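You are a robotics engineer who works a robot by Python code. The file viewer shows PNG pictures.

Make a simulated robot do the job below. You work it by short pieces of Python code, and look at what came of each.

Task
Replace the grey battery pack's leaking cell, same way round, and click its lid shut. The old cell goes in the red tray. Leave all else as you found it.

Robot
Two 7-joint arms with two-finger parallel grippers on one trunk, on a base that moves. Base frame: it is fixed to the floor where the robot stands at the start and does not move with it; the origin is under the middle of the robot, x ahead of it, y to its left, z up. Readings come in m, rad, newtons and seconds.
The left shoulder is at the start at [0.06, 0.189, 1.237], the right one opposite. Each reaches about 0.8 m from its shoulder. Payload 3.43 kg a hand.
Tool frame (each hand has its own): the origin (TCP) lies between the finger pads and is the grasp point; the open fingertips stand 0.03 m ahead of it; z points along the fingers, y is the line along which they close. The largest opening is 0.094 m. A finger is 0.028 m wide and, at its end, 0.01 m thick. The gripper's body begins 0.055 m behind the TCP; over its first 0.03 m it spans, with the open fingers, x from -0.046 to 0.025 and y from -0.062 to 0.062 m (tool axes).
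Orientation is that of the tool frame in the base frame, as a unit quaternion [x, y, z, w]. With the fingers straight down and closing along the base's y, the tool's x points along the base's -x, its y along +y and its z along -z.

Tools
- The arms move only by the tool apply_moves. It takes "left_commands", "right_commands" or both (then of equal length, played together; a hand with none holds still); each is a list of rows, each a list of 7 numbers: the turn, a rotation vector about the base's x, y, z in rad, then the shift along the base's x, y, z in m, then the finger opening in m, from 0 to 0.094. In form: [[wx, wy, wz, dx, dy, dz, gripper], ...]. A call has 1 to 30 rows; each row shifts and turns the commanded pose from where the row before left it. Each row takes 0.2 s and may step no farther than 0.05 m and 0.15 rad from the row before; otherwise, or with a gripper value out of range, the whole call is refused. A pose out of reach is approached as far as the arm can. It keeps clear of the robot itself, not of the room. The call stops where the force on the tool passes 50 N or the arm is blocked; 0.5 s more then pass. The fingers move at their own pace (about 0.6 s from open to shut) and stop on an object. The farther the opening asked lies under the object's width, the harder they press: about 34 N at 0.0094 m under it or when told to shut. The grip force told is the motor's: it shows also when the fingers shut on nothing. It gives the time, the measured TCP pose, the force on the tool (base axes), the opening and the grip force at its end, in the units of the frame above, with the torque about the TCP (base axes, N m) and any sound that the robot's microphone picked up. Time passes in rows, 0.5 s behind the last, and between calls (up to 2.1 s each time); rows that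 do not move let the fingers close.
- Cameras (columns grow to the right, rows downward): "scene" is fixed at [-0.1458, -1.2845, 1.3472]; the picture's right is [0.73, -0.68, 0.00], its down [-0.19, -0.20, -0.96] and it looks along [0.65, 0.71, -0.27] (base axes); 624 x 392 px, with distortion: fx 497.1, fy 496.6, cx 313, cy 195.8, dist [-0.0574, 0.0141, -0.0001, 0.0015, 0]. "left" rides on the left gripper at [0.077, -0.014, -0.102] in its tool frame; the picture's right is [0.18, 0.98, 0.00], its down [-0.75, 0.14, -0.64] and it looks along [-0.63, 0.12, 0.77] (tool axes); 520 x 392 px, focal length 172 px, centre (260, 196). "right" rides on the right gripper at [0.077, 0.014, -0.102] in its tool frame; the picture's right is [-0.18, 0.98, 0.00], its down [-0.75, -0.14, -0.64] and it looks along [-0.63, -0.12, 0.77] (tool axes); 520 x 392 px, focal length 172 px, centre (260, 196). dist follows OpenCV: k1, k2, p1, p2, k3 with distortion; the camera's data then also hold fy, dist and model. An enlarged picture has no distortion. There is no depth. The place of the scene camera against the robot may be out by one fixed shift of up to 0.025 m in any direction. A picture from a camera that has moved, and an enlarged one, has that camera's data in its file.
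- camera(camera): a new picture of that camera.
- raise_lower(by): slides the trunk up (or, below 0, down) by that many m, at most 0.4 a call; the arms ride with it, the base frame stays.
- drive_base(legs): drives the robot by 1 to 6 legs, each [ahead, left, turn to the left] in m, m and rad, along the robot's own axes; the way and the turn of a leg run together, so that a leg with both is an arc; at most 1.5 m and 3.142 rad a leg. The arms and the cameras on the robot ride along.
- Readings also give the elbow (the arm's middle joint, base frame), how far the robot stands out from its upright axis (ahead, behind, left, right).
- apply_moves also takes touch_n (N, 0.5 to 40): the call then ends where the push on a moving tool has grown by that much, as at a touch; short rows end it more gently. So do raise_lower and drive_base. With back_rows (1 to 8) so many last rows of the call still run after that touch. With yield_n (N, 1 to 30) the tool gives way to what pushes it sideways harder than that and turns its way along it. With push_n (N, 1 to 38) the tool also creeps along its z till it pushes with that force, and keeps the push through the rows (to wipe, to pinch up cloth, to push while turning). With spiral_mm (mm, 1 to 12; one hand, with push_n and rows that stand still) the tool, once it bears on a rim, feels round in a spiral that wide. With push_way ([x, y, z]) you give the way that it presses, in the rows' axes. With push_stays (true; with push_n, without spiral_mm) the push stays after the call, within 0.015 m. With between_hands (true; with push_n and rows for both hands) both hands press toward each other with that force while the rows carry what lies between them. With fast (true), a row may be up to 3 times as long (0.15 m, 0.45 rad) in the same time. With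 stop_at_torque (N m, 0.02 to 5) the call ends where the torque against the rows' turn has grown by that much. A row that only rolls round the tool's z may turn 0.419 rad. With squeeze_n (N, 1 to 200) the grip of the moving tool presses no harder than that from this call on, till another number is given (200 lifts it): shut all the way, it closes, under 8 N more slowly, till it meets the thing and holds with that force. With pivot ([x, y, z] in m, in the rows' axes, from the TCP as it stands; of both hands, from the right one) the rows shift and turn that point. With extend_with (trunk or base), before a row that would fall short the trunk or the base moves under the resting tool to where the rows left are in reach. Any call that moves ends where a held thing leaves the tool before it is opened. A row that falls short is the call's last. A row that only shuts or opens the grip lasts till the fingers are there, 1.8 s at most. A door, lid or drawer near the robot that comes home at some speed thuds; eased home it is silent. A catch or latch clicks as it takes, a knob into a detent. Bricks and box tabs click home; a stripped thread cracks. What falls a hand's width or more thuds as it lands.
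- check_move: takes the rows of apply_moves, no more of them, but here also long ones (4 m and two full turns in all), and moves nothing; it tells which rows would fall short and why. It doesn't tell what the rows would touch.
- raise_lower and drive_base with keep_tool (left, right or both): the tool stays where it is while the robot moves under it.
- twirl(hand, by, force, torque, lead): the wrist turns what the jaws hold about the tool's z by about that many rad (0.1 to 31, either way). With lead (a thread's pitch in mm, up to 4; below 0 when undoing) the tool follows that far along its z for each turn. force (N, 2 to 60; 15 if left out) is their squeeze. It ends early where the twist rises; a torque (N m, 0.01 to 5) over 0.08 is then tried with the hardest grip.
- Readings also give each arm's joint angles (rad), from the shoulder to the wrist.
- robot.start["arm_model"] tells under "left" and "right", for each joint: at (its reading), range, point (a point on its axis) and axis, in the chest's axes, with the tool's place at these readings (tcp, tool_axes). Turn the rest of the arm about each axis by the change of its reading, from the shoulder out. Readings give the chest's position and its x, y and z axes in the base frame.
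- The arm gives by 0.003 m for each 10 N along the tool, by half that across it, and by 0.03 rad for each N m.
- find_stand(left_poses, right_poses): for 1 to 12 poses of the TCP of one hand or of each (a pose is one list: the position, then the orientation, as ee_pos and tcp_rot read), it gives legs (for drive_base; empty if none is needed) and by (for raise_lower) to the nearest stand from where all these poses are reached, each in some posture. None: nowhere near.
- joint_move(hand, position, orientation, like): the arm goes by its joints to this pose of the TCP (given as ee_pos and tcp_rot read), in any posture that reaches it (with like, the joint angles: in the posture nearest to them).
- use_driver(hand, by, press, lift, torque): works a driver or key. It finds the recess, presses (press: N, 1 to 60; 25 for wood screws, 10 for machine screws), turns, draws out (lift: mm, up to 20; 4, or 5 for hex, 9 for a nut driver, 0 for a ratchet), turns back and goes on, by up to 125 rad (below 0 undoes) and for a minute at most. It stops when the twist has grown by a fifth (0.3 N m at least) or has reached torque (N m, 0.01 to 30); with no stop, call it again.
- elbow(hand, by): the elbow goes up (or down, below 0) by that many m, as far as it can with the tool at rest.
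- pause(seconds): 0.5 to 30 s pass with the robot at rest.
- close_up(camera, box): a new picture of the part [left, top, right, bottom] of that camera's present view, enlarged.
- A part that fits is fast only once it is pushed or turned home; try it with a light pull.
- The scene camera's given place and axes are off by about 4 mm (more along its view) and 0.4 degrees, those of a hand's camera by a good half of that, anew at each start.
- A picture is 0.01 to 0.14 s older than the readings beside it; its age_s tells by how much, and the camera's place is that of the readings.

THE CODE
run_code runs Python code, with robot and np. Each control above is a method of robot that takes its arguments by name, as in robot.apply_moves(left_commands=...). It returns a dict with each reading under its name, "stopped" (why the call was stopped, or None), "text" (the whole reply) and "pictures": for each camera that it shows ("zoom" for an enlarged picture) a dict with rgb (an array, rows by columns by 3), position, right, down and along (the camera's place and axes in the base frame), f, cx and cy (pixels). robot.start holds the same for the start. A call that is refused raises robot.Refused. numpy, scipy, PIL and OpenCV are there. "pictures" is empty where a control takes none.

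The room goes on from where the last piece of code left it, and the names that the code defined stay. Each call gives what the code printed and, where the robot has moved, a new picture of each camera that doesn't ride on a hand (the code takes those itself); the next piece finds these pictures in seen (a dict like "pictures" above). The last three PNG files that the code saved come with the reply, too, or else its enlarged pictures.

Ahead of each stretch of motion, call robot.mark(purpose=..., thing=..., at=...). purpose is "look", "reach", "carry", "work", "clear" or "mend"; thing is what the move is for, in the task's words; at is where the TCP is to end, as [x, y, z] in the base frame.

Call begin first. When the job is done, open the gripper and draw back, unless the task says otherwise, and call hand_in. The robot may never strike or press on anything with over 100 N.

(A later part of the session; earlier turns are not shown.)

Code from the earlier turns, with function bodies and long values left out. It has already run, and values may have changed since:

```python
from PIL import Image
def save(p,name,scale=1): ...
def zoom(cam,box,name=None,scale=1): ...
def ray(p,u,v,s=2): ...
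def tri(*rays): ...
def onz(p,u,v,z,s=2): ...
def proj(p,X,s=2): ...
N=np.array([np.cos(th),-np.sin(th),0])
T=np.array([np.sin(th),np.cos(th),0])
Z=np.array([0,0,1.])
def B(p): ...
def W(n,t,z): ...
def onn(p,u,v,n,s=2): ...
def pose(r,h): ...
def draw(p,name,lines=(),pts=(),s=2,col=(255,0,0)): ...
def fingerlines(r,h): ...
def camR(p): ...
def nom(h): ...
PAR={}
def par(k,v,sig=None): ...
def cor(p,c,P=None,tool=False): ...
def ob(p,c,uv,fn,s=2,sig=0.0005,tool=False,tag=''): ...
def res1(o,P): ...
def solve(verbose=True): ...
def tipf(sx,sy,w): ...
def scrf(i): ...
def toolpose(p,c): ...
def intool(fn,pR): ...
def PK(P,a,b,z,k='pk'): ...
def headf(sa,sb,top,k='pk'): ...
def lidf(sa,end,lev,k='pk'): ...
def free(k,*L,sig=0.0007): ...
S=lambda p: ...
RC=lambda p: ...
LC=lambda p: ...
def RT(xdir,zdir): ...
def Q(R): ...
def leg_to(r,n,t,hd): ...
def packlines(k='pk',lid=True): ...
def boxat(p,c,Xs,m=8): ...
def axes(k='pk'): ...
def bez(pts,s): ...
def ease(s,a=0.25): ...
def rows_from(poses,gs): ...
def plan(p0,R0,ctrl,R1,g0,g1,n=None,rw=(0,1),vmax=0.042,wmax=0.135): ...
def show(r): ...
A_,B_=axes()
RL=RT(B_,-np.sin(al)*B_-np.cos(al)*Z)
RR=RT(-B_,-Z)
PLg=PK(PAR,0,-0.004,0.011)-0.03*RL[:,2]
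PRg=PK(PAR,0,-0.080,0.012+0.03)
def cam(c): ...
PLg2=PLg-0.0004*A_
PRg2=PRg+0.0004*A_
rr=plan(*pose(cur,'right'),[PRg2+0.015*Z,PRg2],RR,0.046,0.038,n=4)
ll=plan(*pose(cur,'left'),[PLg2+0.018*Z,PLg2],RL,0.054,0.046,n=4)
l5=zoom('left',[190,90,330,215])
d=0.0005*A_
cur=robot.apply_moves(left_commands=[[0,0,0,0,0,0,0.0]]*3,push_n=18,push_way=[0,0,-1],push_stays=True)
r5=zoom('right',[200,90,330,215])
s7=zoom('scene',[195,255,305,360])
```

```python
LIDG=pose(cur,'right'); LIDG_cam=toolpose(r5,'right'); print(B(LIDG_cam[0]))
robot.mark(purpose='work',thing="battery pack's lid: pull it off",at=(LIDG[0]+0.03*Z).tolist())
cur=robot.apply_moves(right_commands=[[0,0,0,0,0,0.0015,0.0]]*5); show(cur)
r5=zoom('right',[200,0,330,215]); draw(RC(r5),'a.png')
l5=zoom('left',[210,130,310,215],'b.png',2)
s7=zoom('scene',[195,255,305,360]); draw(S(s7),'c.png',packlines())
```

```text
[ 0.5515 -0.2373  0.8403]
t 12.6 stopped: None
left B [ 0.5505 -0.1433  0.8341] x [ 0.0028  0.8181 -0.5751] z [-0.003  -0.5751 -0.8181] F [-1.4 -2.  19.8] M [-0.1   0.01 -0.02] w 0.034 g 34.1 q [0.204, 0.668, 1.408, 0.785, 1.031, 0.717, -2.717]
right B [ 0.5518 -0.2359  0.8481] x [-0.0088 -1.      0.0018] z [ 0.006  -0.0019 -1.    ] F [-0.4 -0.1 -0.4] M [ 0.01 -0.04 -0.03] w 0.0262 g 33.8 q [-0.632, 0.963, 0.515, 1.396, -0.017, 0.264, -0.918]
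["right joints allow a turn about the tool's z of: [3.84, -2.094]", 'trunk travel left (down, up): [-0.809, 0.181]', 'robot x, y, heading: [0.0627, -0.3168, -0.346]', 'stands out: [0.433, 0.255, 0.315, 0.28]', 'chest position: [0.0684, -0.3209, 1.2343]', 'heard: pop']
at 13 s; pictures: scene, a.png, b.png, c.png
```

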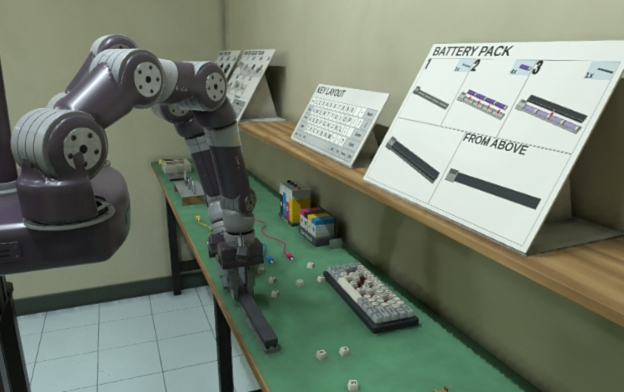

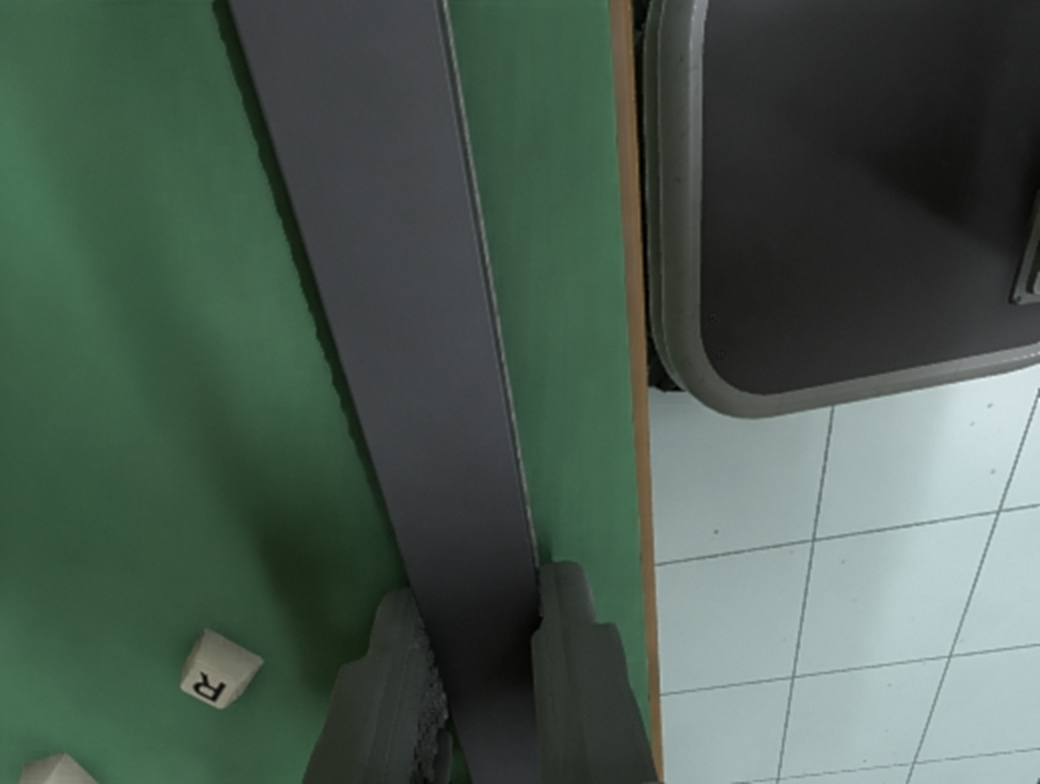

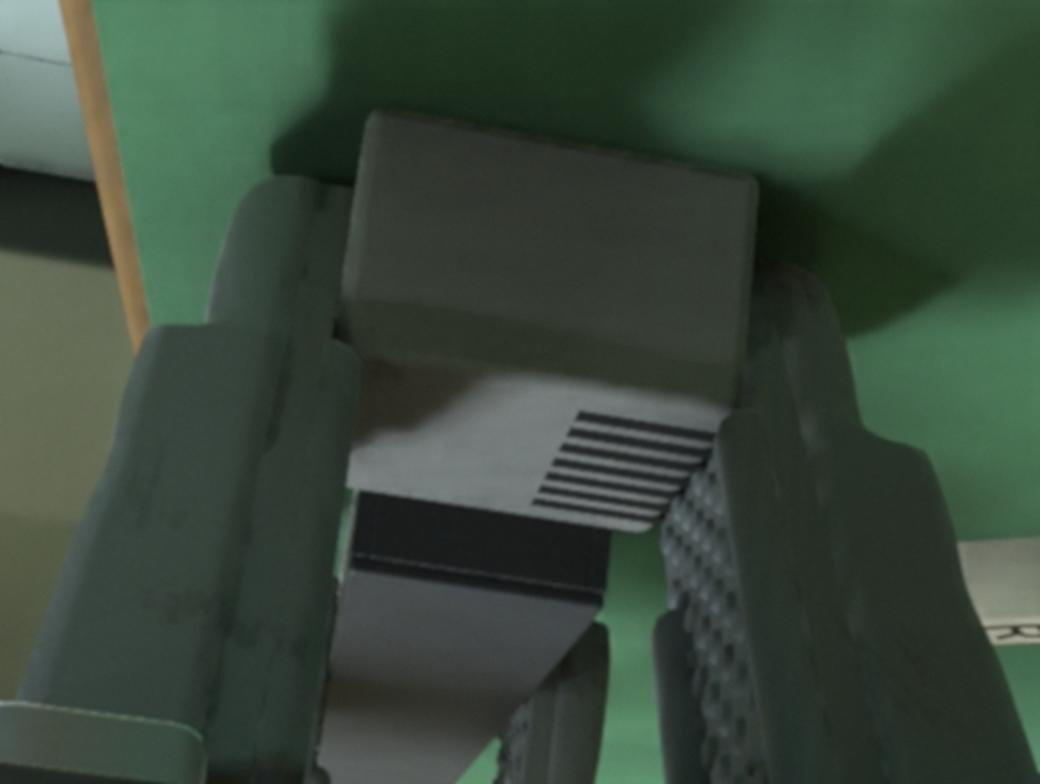

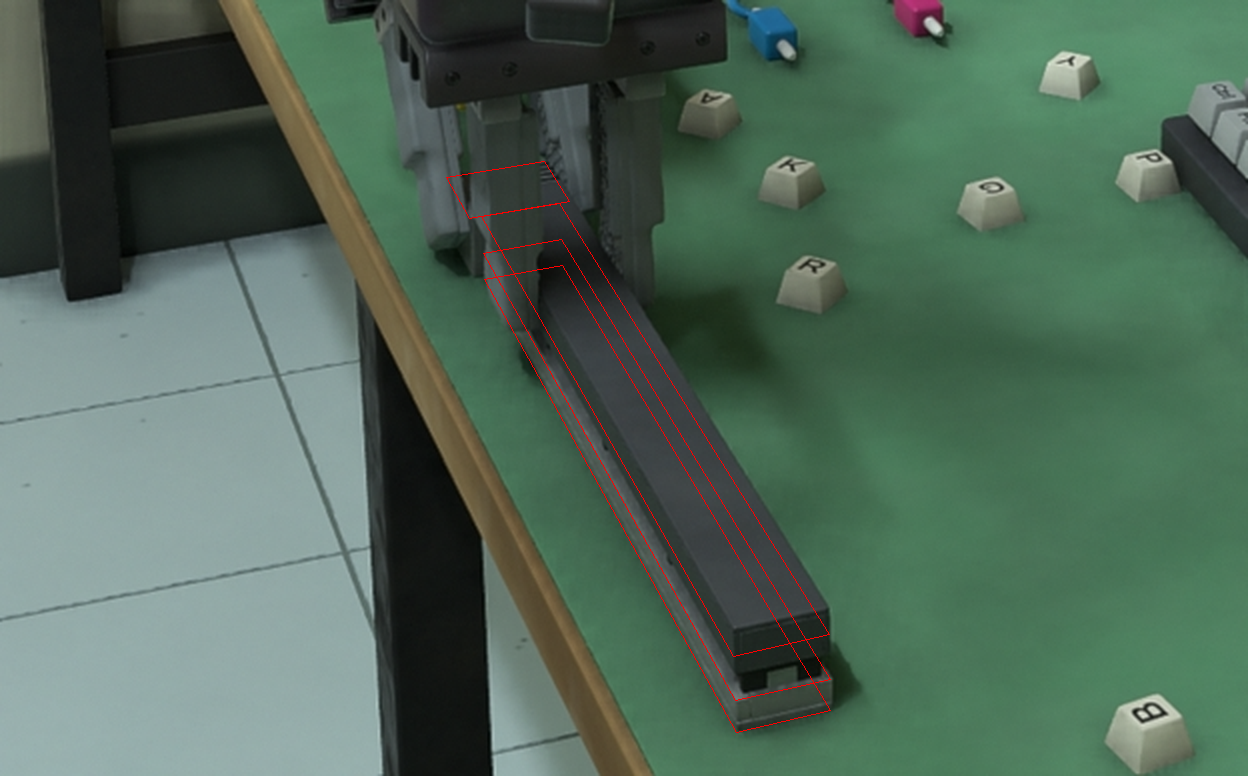

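```python
p0,R0=pose(cur,'right')
PL=W(0.600,-0.275,0.8313)
robot.mark(purpose='carry',thing="battery pack's lid",at=PL.tolist())
rr=plan(p0,R0,[p0+0.025*Z,p0+0.035*Z,PL+0.05*Z,PL+0.03*Z,PL+0.006*Z],R0,0,0,n=9)
print(np.array([B(x) for x in p0+np.cumsum(np.array(rr)[:,3:6],0)]))
cur=robot.apply_moves(right_commands=rr); show(cur)
cur=robot.apply_moves(right_commands=[[0,0,0,0,0,-0.002,0.0]]*4,touch_n=2.5); show(cur)
p=cam('right'); save(p,'a.png',2)
l5=zoom('left',[210,150,330,215],'b.png',2)
s7=zoom('scene',[195,255,305,360],'c.png',2)
```

```text
[[ 0.5519 -0.2359  0.8521]
 [ 0.5527 -0.2366  0.862 ]
 [ 0.5583 -0.2412  0.8717]
 [ 0.5693 -0.2501  0.8754]
 [ 0.5825 -0.2608  0.8731]
 [ 0.5935 -0.2697  0.8651]
 [ 0.5991 -0.2743  0.8521]
 [ 0.6    -0.275   0.8412]
 [ 0.6    -0.275   0.8373]]
t 14.0 stopped: stopped in row 5 (right hand): the held thing left the tool; the commanded pose is now the measured one
left B [ 0.5505 -0.1432  0.8341] x [ 0.0028  0.8181 -0.5751] z [-0.003  -0.5751 -0.8181] F [-1.7 -1.6 18.3] M [-0.06  0.07 -0.04] w 0.034 g 33.7 q [0.204, 0.668, 1.408, 0.785, 1.03, 0.717, -2.716]
right B [ 0.5703 -0.2526  0.8757] x [-0.0088 -1.      0.0018] z [ 0.006  -0.0019 -1.    ] F [ 0.5 -0.2  0.2] M [-0.01 -0.03 -0.03] w 0.0001 g 26.2 q [-0.572, 0.899, 0.499, 1.429, -0.014, 0.311, -0.983]
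["right joints allow a turn about the tool's z of: [4.014, -1.92]", 'trunk travel left (down, up): [-0.807, 0.183]', 'robot x, y, heading: [0.0627, -0.3168, -0.346]', 'stands out: [0.453, 0.255, 0.315, 0.279]', 'chest position: [0.0683, -0.3209, 1.2343]', 'stopped in row 5 (right hand): the held thing left the tool; the commanded pose is now the measured one']
t 15.1 stopped: None
left B [ 0.5506 -0.1432  0.8341] x [ 0.0028  0.8181 -0.5751] z [-0.003  -0.5751 -0.8181] F [-0.8 -2.2 18.5] M [-0.04  0.04 -0.03] w 0.034 g 34.4 q [0.206, 0.668, 1.408, 0.787, 1.03, 0.717, -2.716]
right B [ 0.5699 -0.2526  0.8678] x [-0.0088 -1.      0.0018] z [ 0.006  -0.0019 -1.    ] F [-0.5 -0.1 -0.2] M [-0.    0.01  0.01] w 0.0001 g 26.2 q [-0.572, 0.92, 0.501, 1.414, -0.016, 0.304, -0.979]
["right joints allow a turn about the tool's z of: [4.014, -1.92]", 'trunk travel left (down, up): [-0.807, 0.183]', 'robot x, y, heading: [0.0627, -0.3168, -0.346]', 'stands out: [0.452, 0.255, 0.315, 0.279]', 'chest position: [0.0684, -0.321, 1.2343]']
at 15 s; pictures: scene, a.png, b.png, c.png
```

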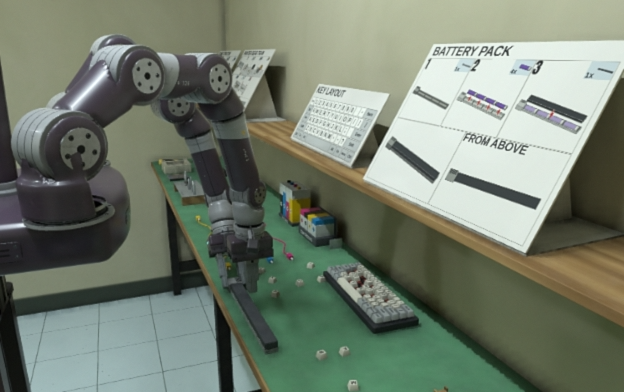

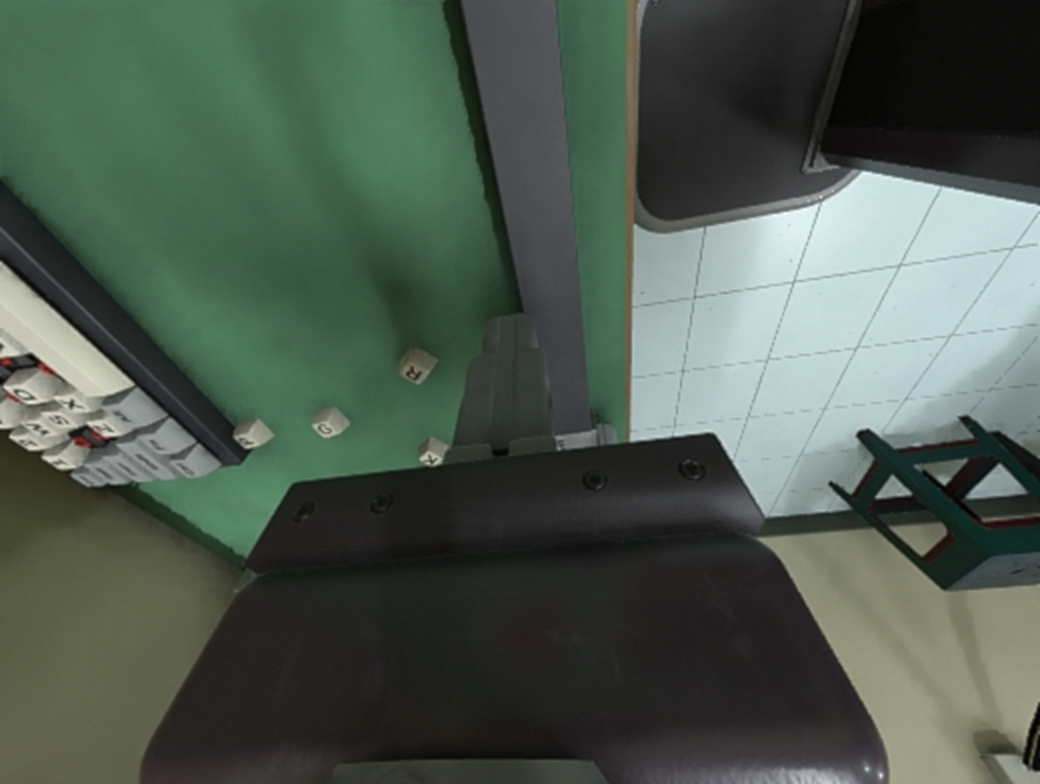

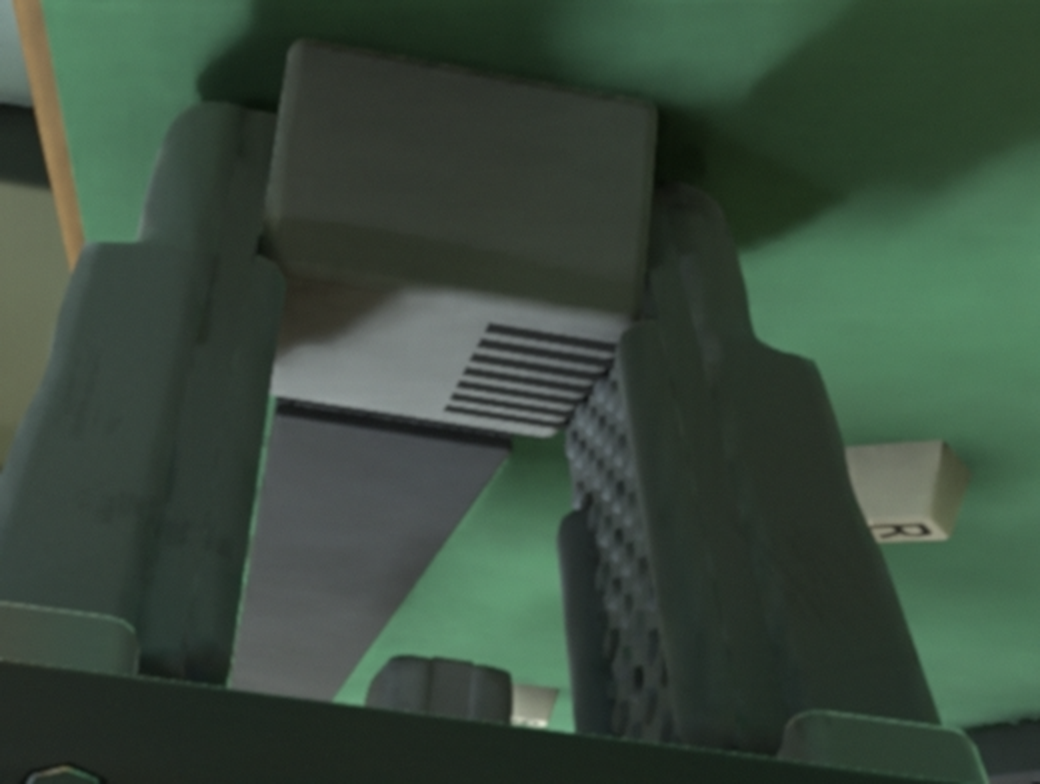

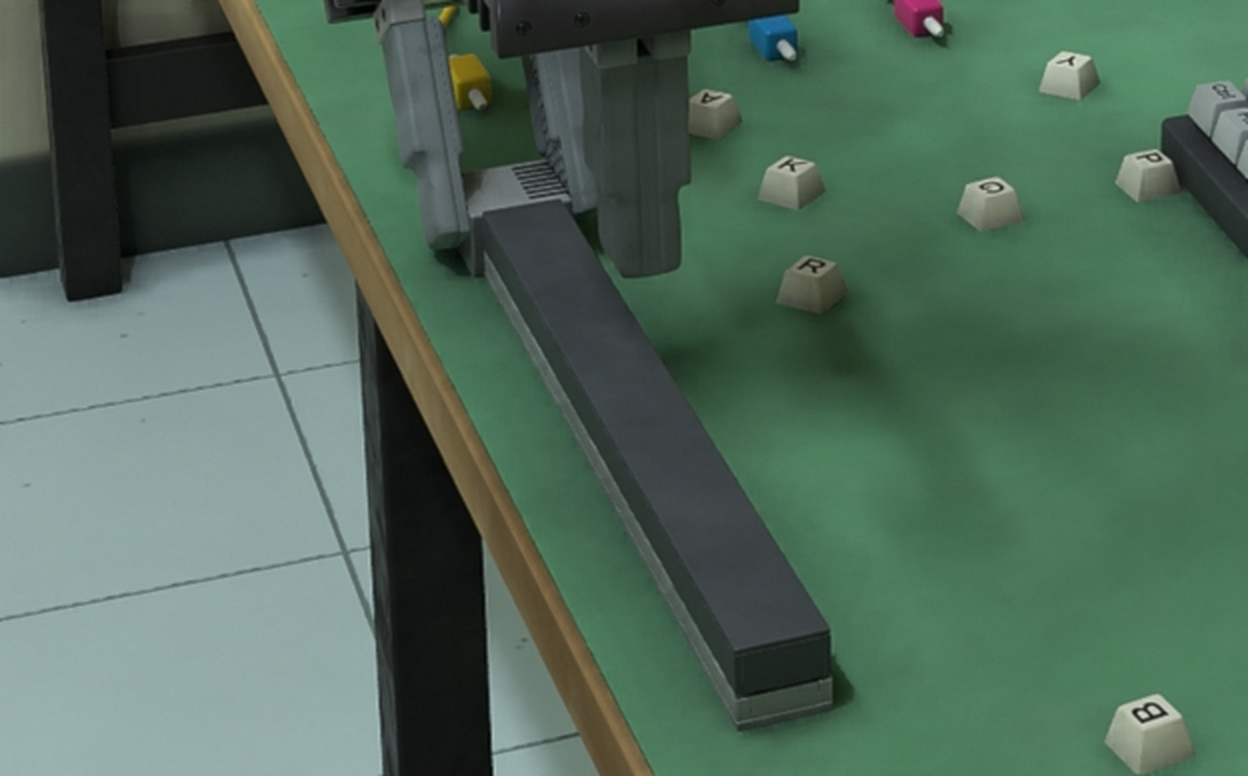

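```python
s8=zoom('scene',[240,320,300,360]); draw(S(s8),'a.png',packlines())
im=Image.fromarray(s7['rgb'])
s9=zoom('scene',[215,265,275,305]); draw(S(s9),'b.png')
s10=zoom('scene',[410,80,512,125],'c.png',2)
```

```text
at 15 s; pictures: a.png, b.png, c.png
```

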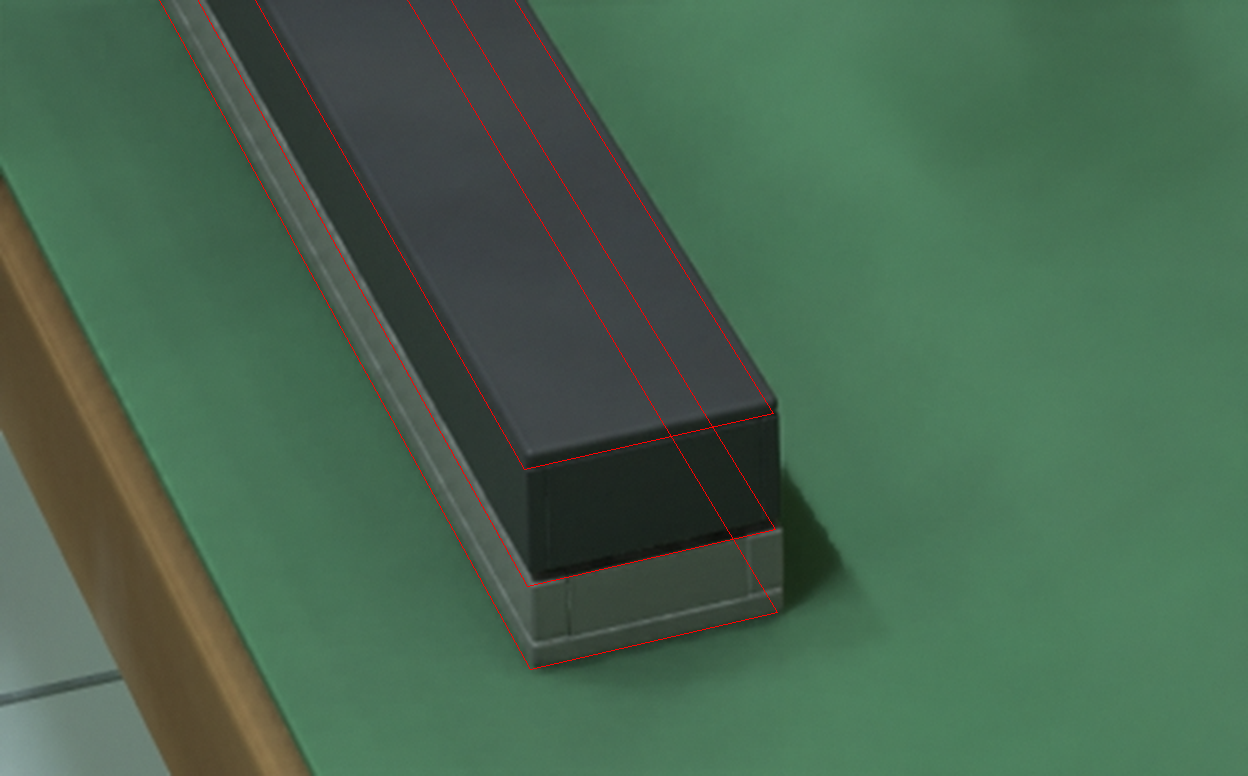

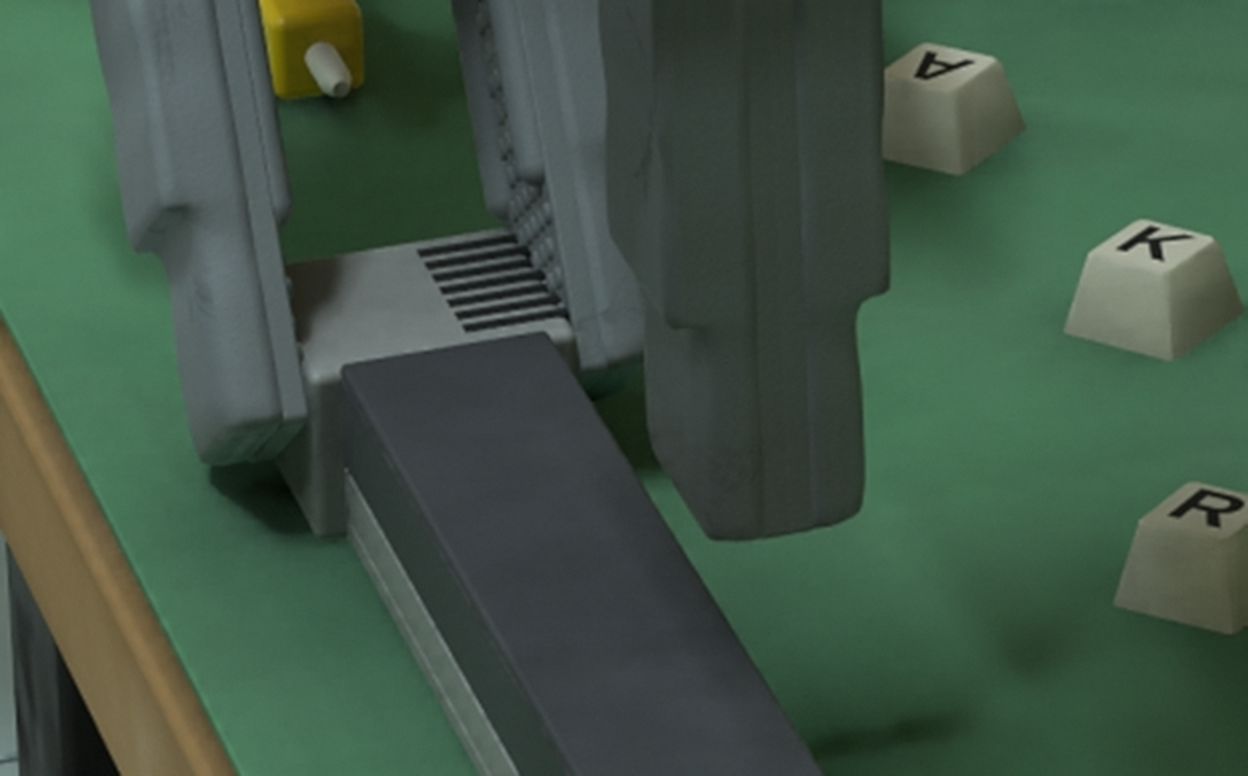

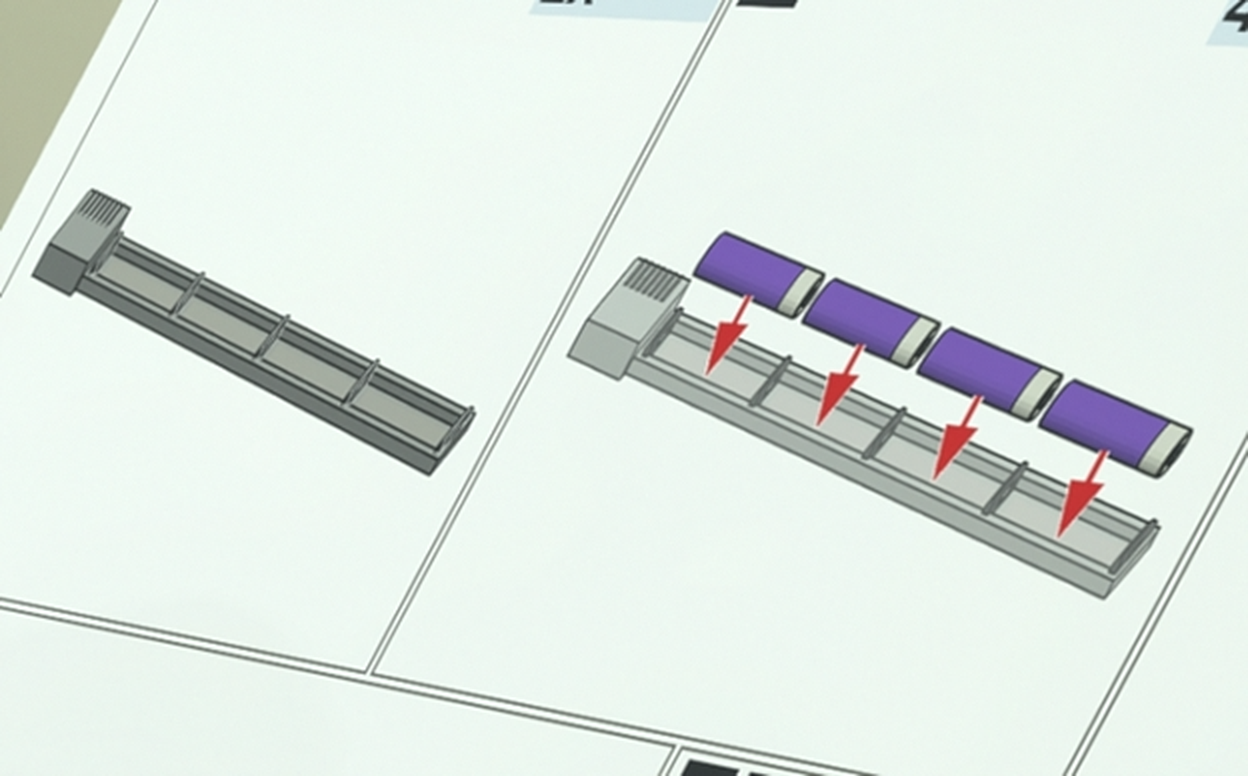

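```python
par('pk2',PAR['pk'])
for uv,arg in [((534,668),(-1,1,0)),((784,610),(1,1,0)),((532,583),(-1,1,1)),((782,529),(1,1,1))]: ob(s8,'scene',uv,lidf(*arg,k='pk2'),sig=0.0003,tag='p2')
for uv,arg in [((312,380),(-1,-1,1)),((575,332),(1,-1,1)),((316,537),(-1,-1,0))]: ob(s9,'scene',uv,headf(*arg,k='pk2'),sig=0.0005,tag='p2')
solve(False); print(PAR['pk'],PAR['pk2'],B(PK(PAR,0,0,0,'pk2')),B(PK(PAR,0,-0.3,0,'pk2')))
A_,B_=axes('pk2'); RR=RT(-B_,-Z)
PG=PK(PAR,0,-0.159,0.0122+0.03,'pk2'); print(B(PG))
p0,R0=pose(cur,'right')
robot.mark(purpose='mend',thing="battery pack's lid: grip it anew after it slipped",at=PG.tolist())
rr=plan(p0,R0,[PG+0.03*Z,PG+0.028*Z,PG+0.02*Z,PG],RR,0,0,n=8)
for i,x in enumerate(rr): x[6]=0.044
cur=robot.apply_moves(right_commands=rr); show(cur)
r5=zoom('right',[200,60,330,215]); draw(RC(r5),'a.png',packlines('pk2')+fingerlines(cur,'right')); print(B(toolpose(r5,'right')[0]))
s7=zoom('scene',[220,290,300,360]); draw(S(s7),'c.png',fingerlines(cur,'right'))
```

```text
[ 0.467  -0.3319  0.3453] [ 0.4676 -0.3319  0.3453] [ 0.5519 -0.1558  0.7992] [ 0.5509 -0.4558  0.7992]
[ 0.5514 -0.3148  0.8414]
t 17.0 stopped: None
left B [ 0.5506 -0.1431  0.8341] x [ 0.0016  0.8192 -0.5736] z [-0.0014 -0.5736 -0.8192] F [-1.6 -1.1 18.1] M [-0.04  0.05 -0.02] w 0.034 g 33.6 q [0.206, 0.668, 1.408, 0.785, 1.03, 0.717, -2.716]
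right B [ 0.5521 -0.3147  0.842 ] x [-0.0077 -1.     -0.0002] z [-0.0072  0.0002 -1.    ] F [ 0.6  0.1 -0.1] M [ 0.04  0.01 -0.01] w 0.0442 g 0.1 q [-0.449, 0.909, 0.592, 1.499, 0.019, 0.147, -1.14]
["right joints allow a turn about the tool's z of: [4.014, -1.92]", 'trunk travel left (down, up): [-0.807, 0.183]', 'robot x, y, heading: [0.0627, -0.3168, -0.346]', 'stands out: [0.432, 0.255, 0.315, 0.276]', 'chest position: [0.0684, -0.3212, 1.2343]']
[ 0.5524 -0.3152  0.84  ]
at 17 s; pictures: scene, a.png, c.png
```

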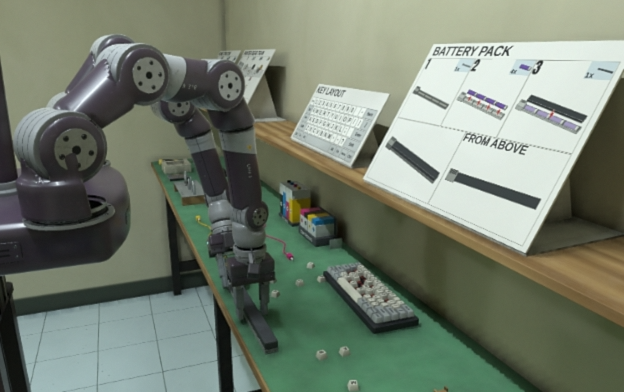

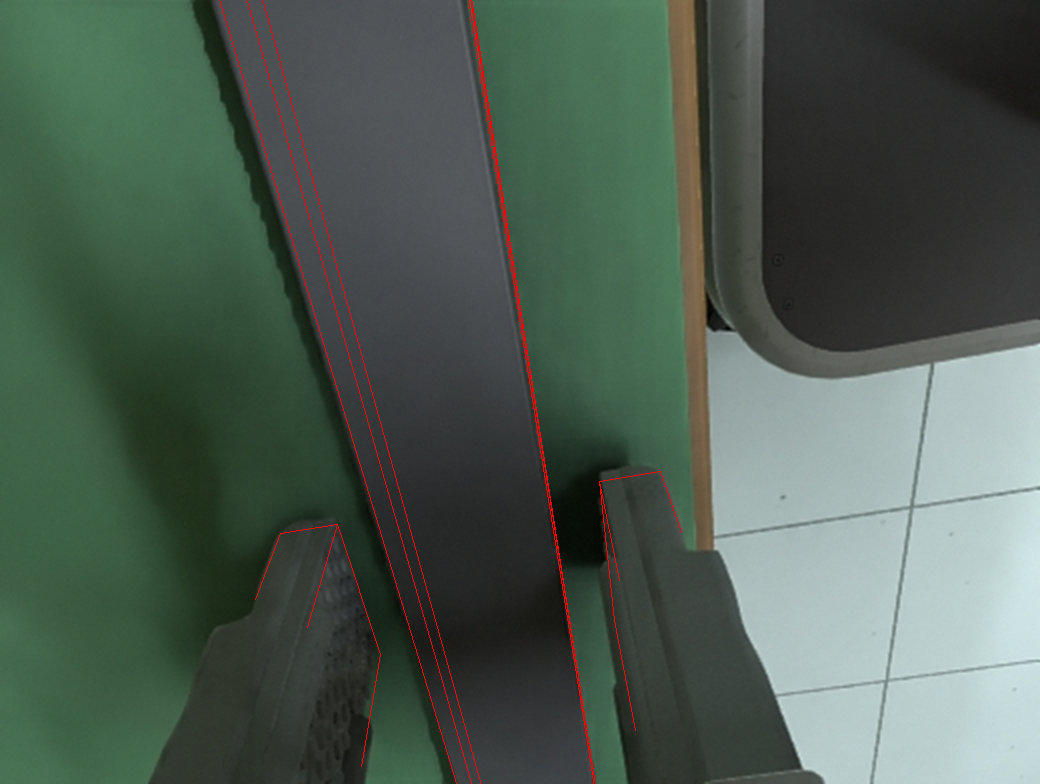

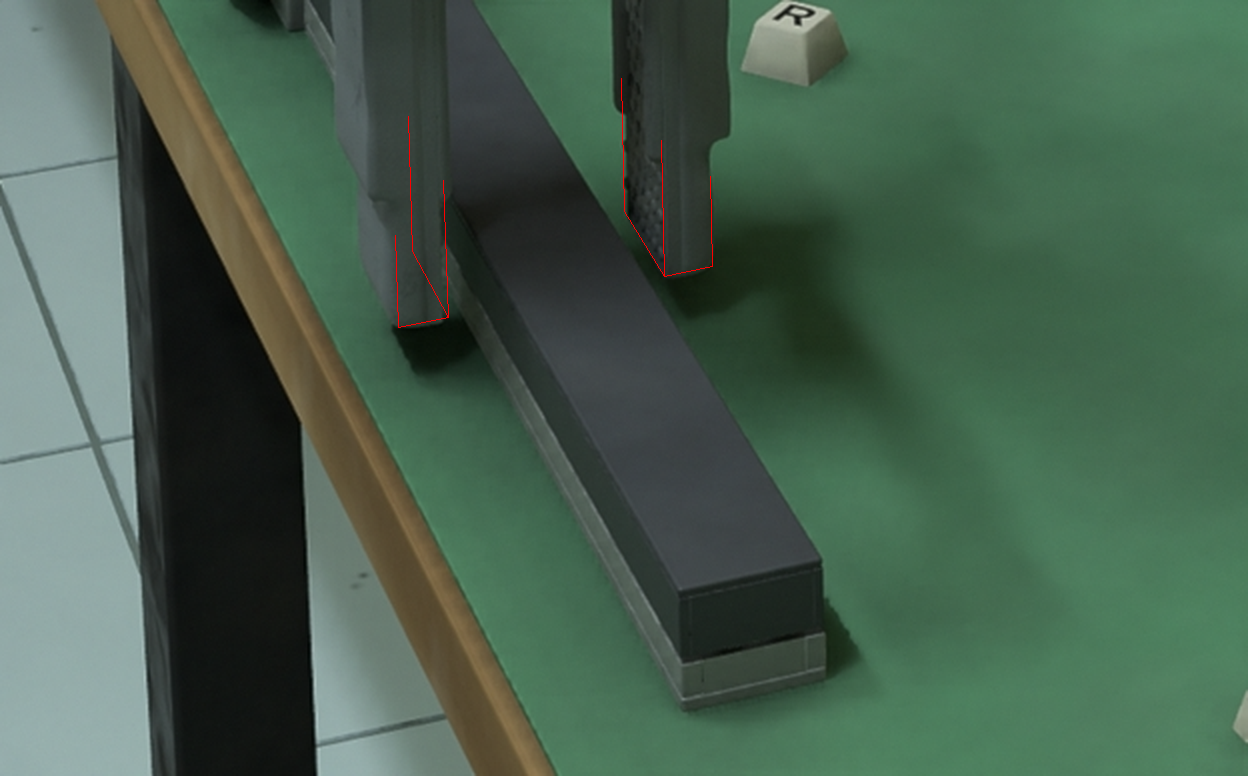

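```python
cur=robot.apply_moves(right_commands=[[0,0,0,0,0,0,0.0]]); show(cur)
LIDG=pose(cur,'right')
lidheld0=zoom('right',[200,0,330,215])
robot.mark(purpose='carry',thing="battery pack's lid",at=W(0.600,-0.315,0.831).tolist())
cur=robot.apply_moves(right_commands=[[0,0,0,0,0,0.004,0.0]]*5,touch_n=8); show(cur)
r5=zoom('right',[200,0,330,215]); draw(RC(r5),'a.png')
l5=zoom('left',[210,150,310,225],'b.png',2)
s7=zoom('scene',[195,255,305,360],'c.png',2)
```

```text
t 17.6 stopped: None
left B [ 0.5505 -0.1431  0.8341] x [ 0.0016  0.8192 -0.5736] z [-0.0014 -0.5736 -0.8192] F [-1.6 -1.2 15.9] M [ 0.19 -0.08  0.12] w 0.034 g 34.3 q [0.206, 0.668, 1.408, 0.785, 1.031, 0.716, -2.717]
right B [ 0.5521 -0.3147  0.8414] x [-0.0016 -1.      0.0028] z [ 0.0005 -0.0028 -1.    ] F [-0.2 -0.7  2.9] M [ 0.05  0.19 -0.01] w 0.0263 g 33.6 q [-0.452, 0.908, 0.592, 1.503, -0.012, 0.141, -1.11]
["right joints allow a turn about the tool's z of: [4.014, -1.92]", 'trunk travel left (down, up): [-0.807, 0.183]', 'robot x, y, heading: [0.0627, -0.3168, -0.346]', 'stands out: [0.432, 0.255, 0.315, 0.276]', 'chest position: [0.0681, -0.3211, 1.2344]']
t 19.1 stopped: None
left B [ 0.5507 -0.143   0.8341] x [ 0.0016  0.8192 -0.5736] z [-0.0014 -0.5736 -0.8192] F [-1.  -0.6 18.5] M [-0.07  0.03 -0.02] w 0.034 g 34.6 q [0.206, 0.668, 1.408, 0.785, 1.03, 0.717, -2.717]
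right B [ 0.5524 -0.3134  0.8599] x [-0.0033 -1.      0.0056] z [ 0.001  -0.0056 -1.    ] F [ 0.2 -0.7 -0.8] M [ 0.04 -0.02  0.01] w 0.0263 g 34.0 q [-0.454, 0.845, 0.59, 1.548, -0.023, 0.161, -1.096]
["right joints allow a turn about the tool's z of: [4.014, -1.745]", 'trunk travel left (down, up): [-0.807, 0.183]', 'robot x, y, heading: [0.0627, -0.3168, -0.346]', 'stands out: [0.432, 0.255, 0.315, 0.276]', 'chest position: [0.0684, -0.3211, 1.2343]']
at 19 s; pictures: scene, a.png, b.png, c.png
```

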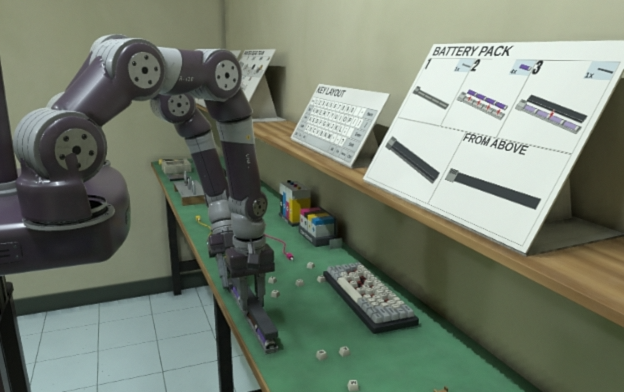

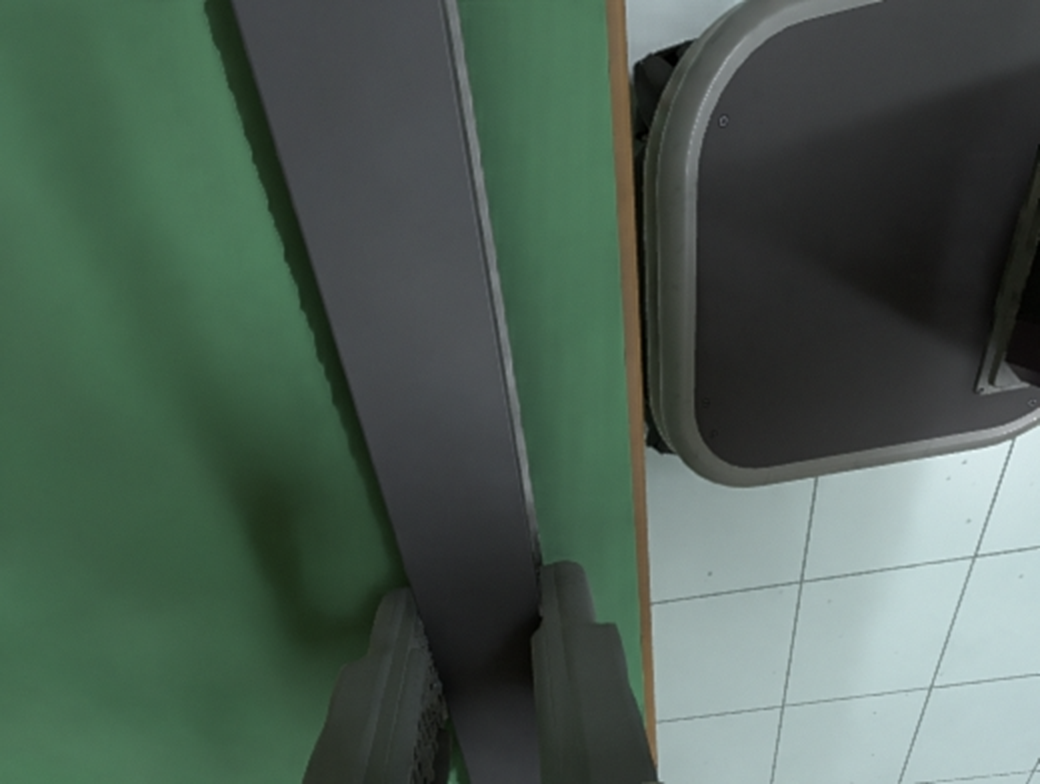

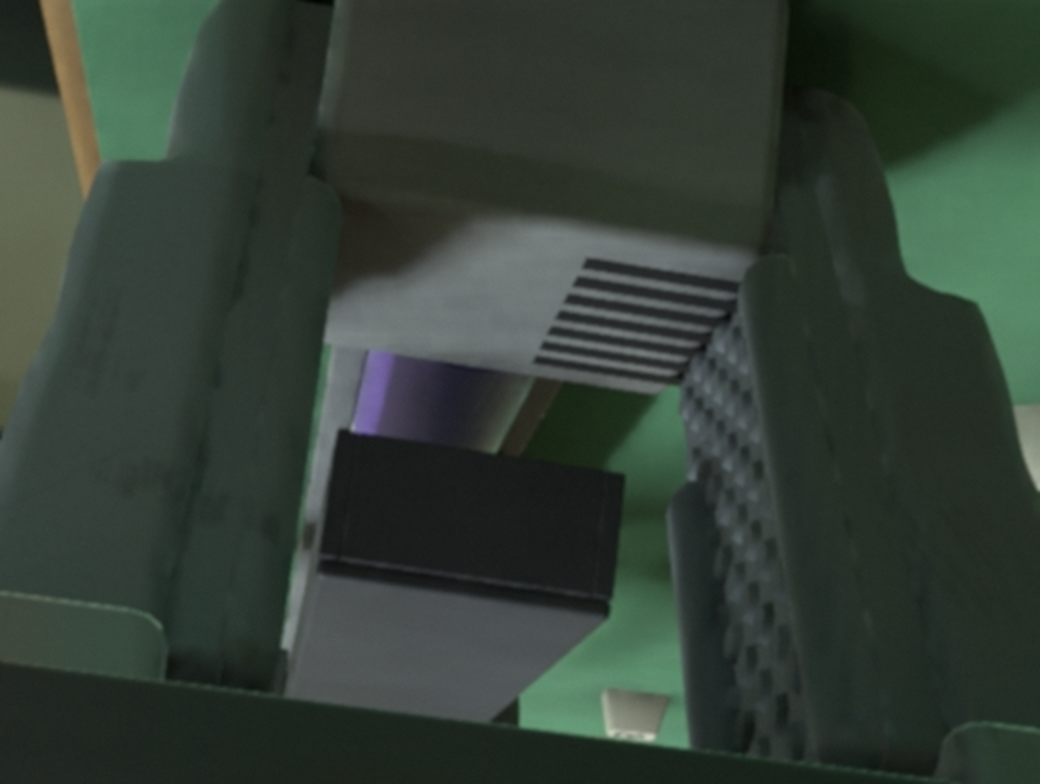

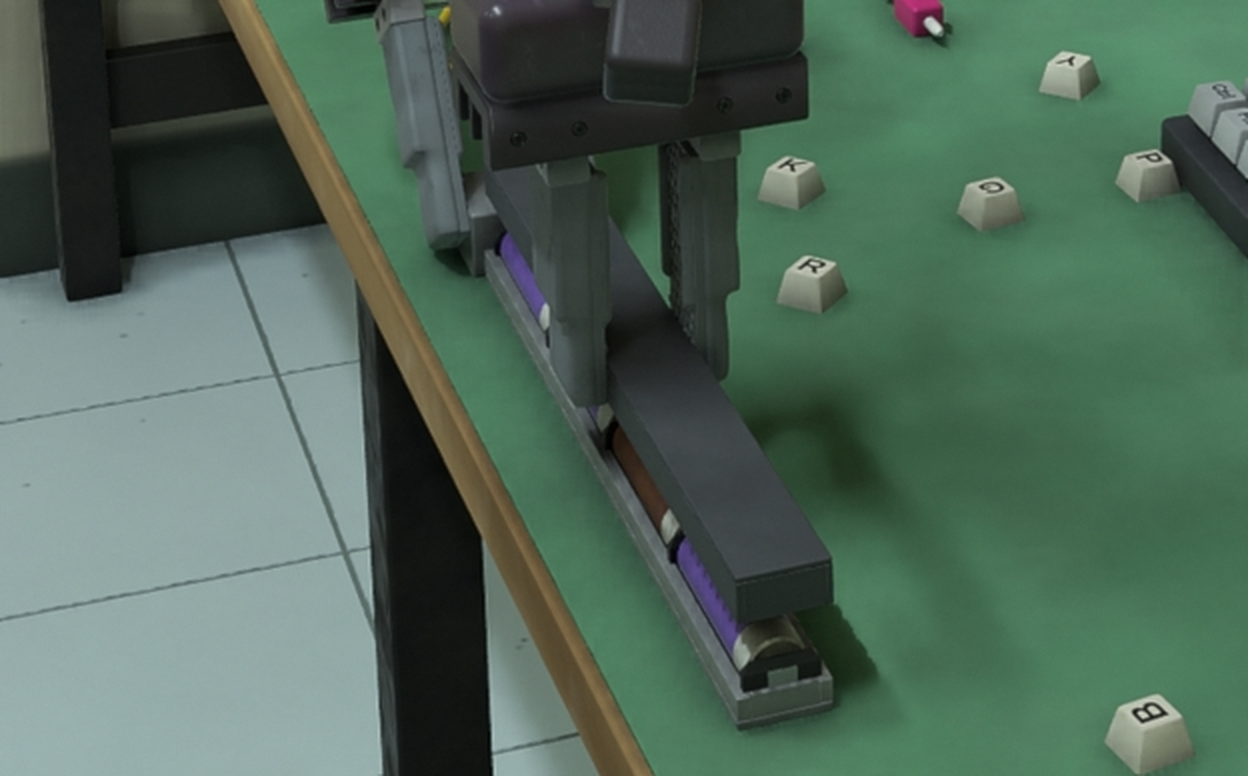

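```python
p0,R0=pose(cur,'right')
PL=W(0.600,-0.324,0.8304)
robot.mark(purpose='carry',thing="battery pack's lid",at=PL.tolist())
rr=plan(p0,R0,[p0+0.008*Z-0.006*T+0.01*N,PL+0.045*Z,PL+0.028*Z,PL+0.005*Z],RR,0,0,n=7)
cur=robot.apply_moves(right_commands=rr); show(cur)
if not cur['stopped']:
    cur=robot.apply_moves(right_commands=[[0,0,0,0,0,-0.002,0.0]]*4,touch_n=2.5); show(cur)
p=cam('right'); save(p,'a.png',2)
c1=zoom('right',[270,0,400,215],'b.png',2)
s7=zoom('scene',[215,270,305,360],'c.png',2)
```

```text
t 21.0 stopped: None
left B [ 0.5507 -0.143   0.8341] x [ 0.0016  0.8192 -0.5736] z [-0.0014 -0.5736 -0.8192] F [-0.5 -0.6 19.2] M [-0.09 -0.02  0.04] w 0.034 g 33.8 q [0.206, 0.668, 1.408, 0.785, 1.03, 0.717, -2.717]
right B [ 0.5994 -0.3248  0.8354] x [-0.0016 -1.     -0.0049] z [ 0.0035  0.0049 -1.    ] F [-0.4 -0.1  0.2] M [0.   0.   0.01] w 0.0263 g 34.4 q [-0.375, 1.004, 0.517, 1.367, 0.016, 0.251, -1.215]
["right joints allow a turn about the tool's z of: [4.189, -1.745]", 'trunk travel left (down, up): [-0.807, 0.183]', 'robot x, y, heading: [0.0627, -0.3168, -0.346]', 'stands out: [0.479, 0.255, 0.315, 0.274]', 'chest position: [0.0685, -0.3212, 1.2343]']
t 22.5 stopped: stopped in row 4 (right hand): the force on the tool changed by as much as was asked; the commanded pose now lies on the row's line, as far along as the tool got
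left B [ 0.5526 -0.1433  0.8335] x [ 0.0016  0.8192 -0.5736] z [-0.0014 -0.5736 -0.8192] F [-0.7 -0.7 19.1] M [-0.11  0.04 -0.04] w 0.034 g 33.7 q [0.206, 0.668, 1.408, 0.785, 1.03, 0.717, -2.717]
right B [ 0.5994 -0.3243  0.8307] x [-0.0032 -1.     -0.0049] z [ 0.0035  0.0049 -1.    ] F [-0.3 -0.5 -1. ] M [0.03 0.   0.  ] w 0.0263 g 34.0 q [-0.374, 1.021, 0.515, 1.351, 0.017, 0.251, -1.216]
["right joints allow a turn about the tool's z of: [4.189, -1.745]", 'trunk travel left (down, up): [-0.807, 0.183]', 'robot x, y, heading: [0.0627, -0.3168, -0.346]', 'stands out: [0.48, 0.255, 0.315, 0.274]', 'chest position: [0.0685, -0.3212, 1.2343]', "stopped in row 4 (right hand): the force on the tool changed by as much as was asked; the commanded pose now lies on the row's line, as far along as the tool got"]
at 22 s; pictures: scene, a.png, b.png, c.png
```

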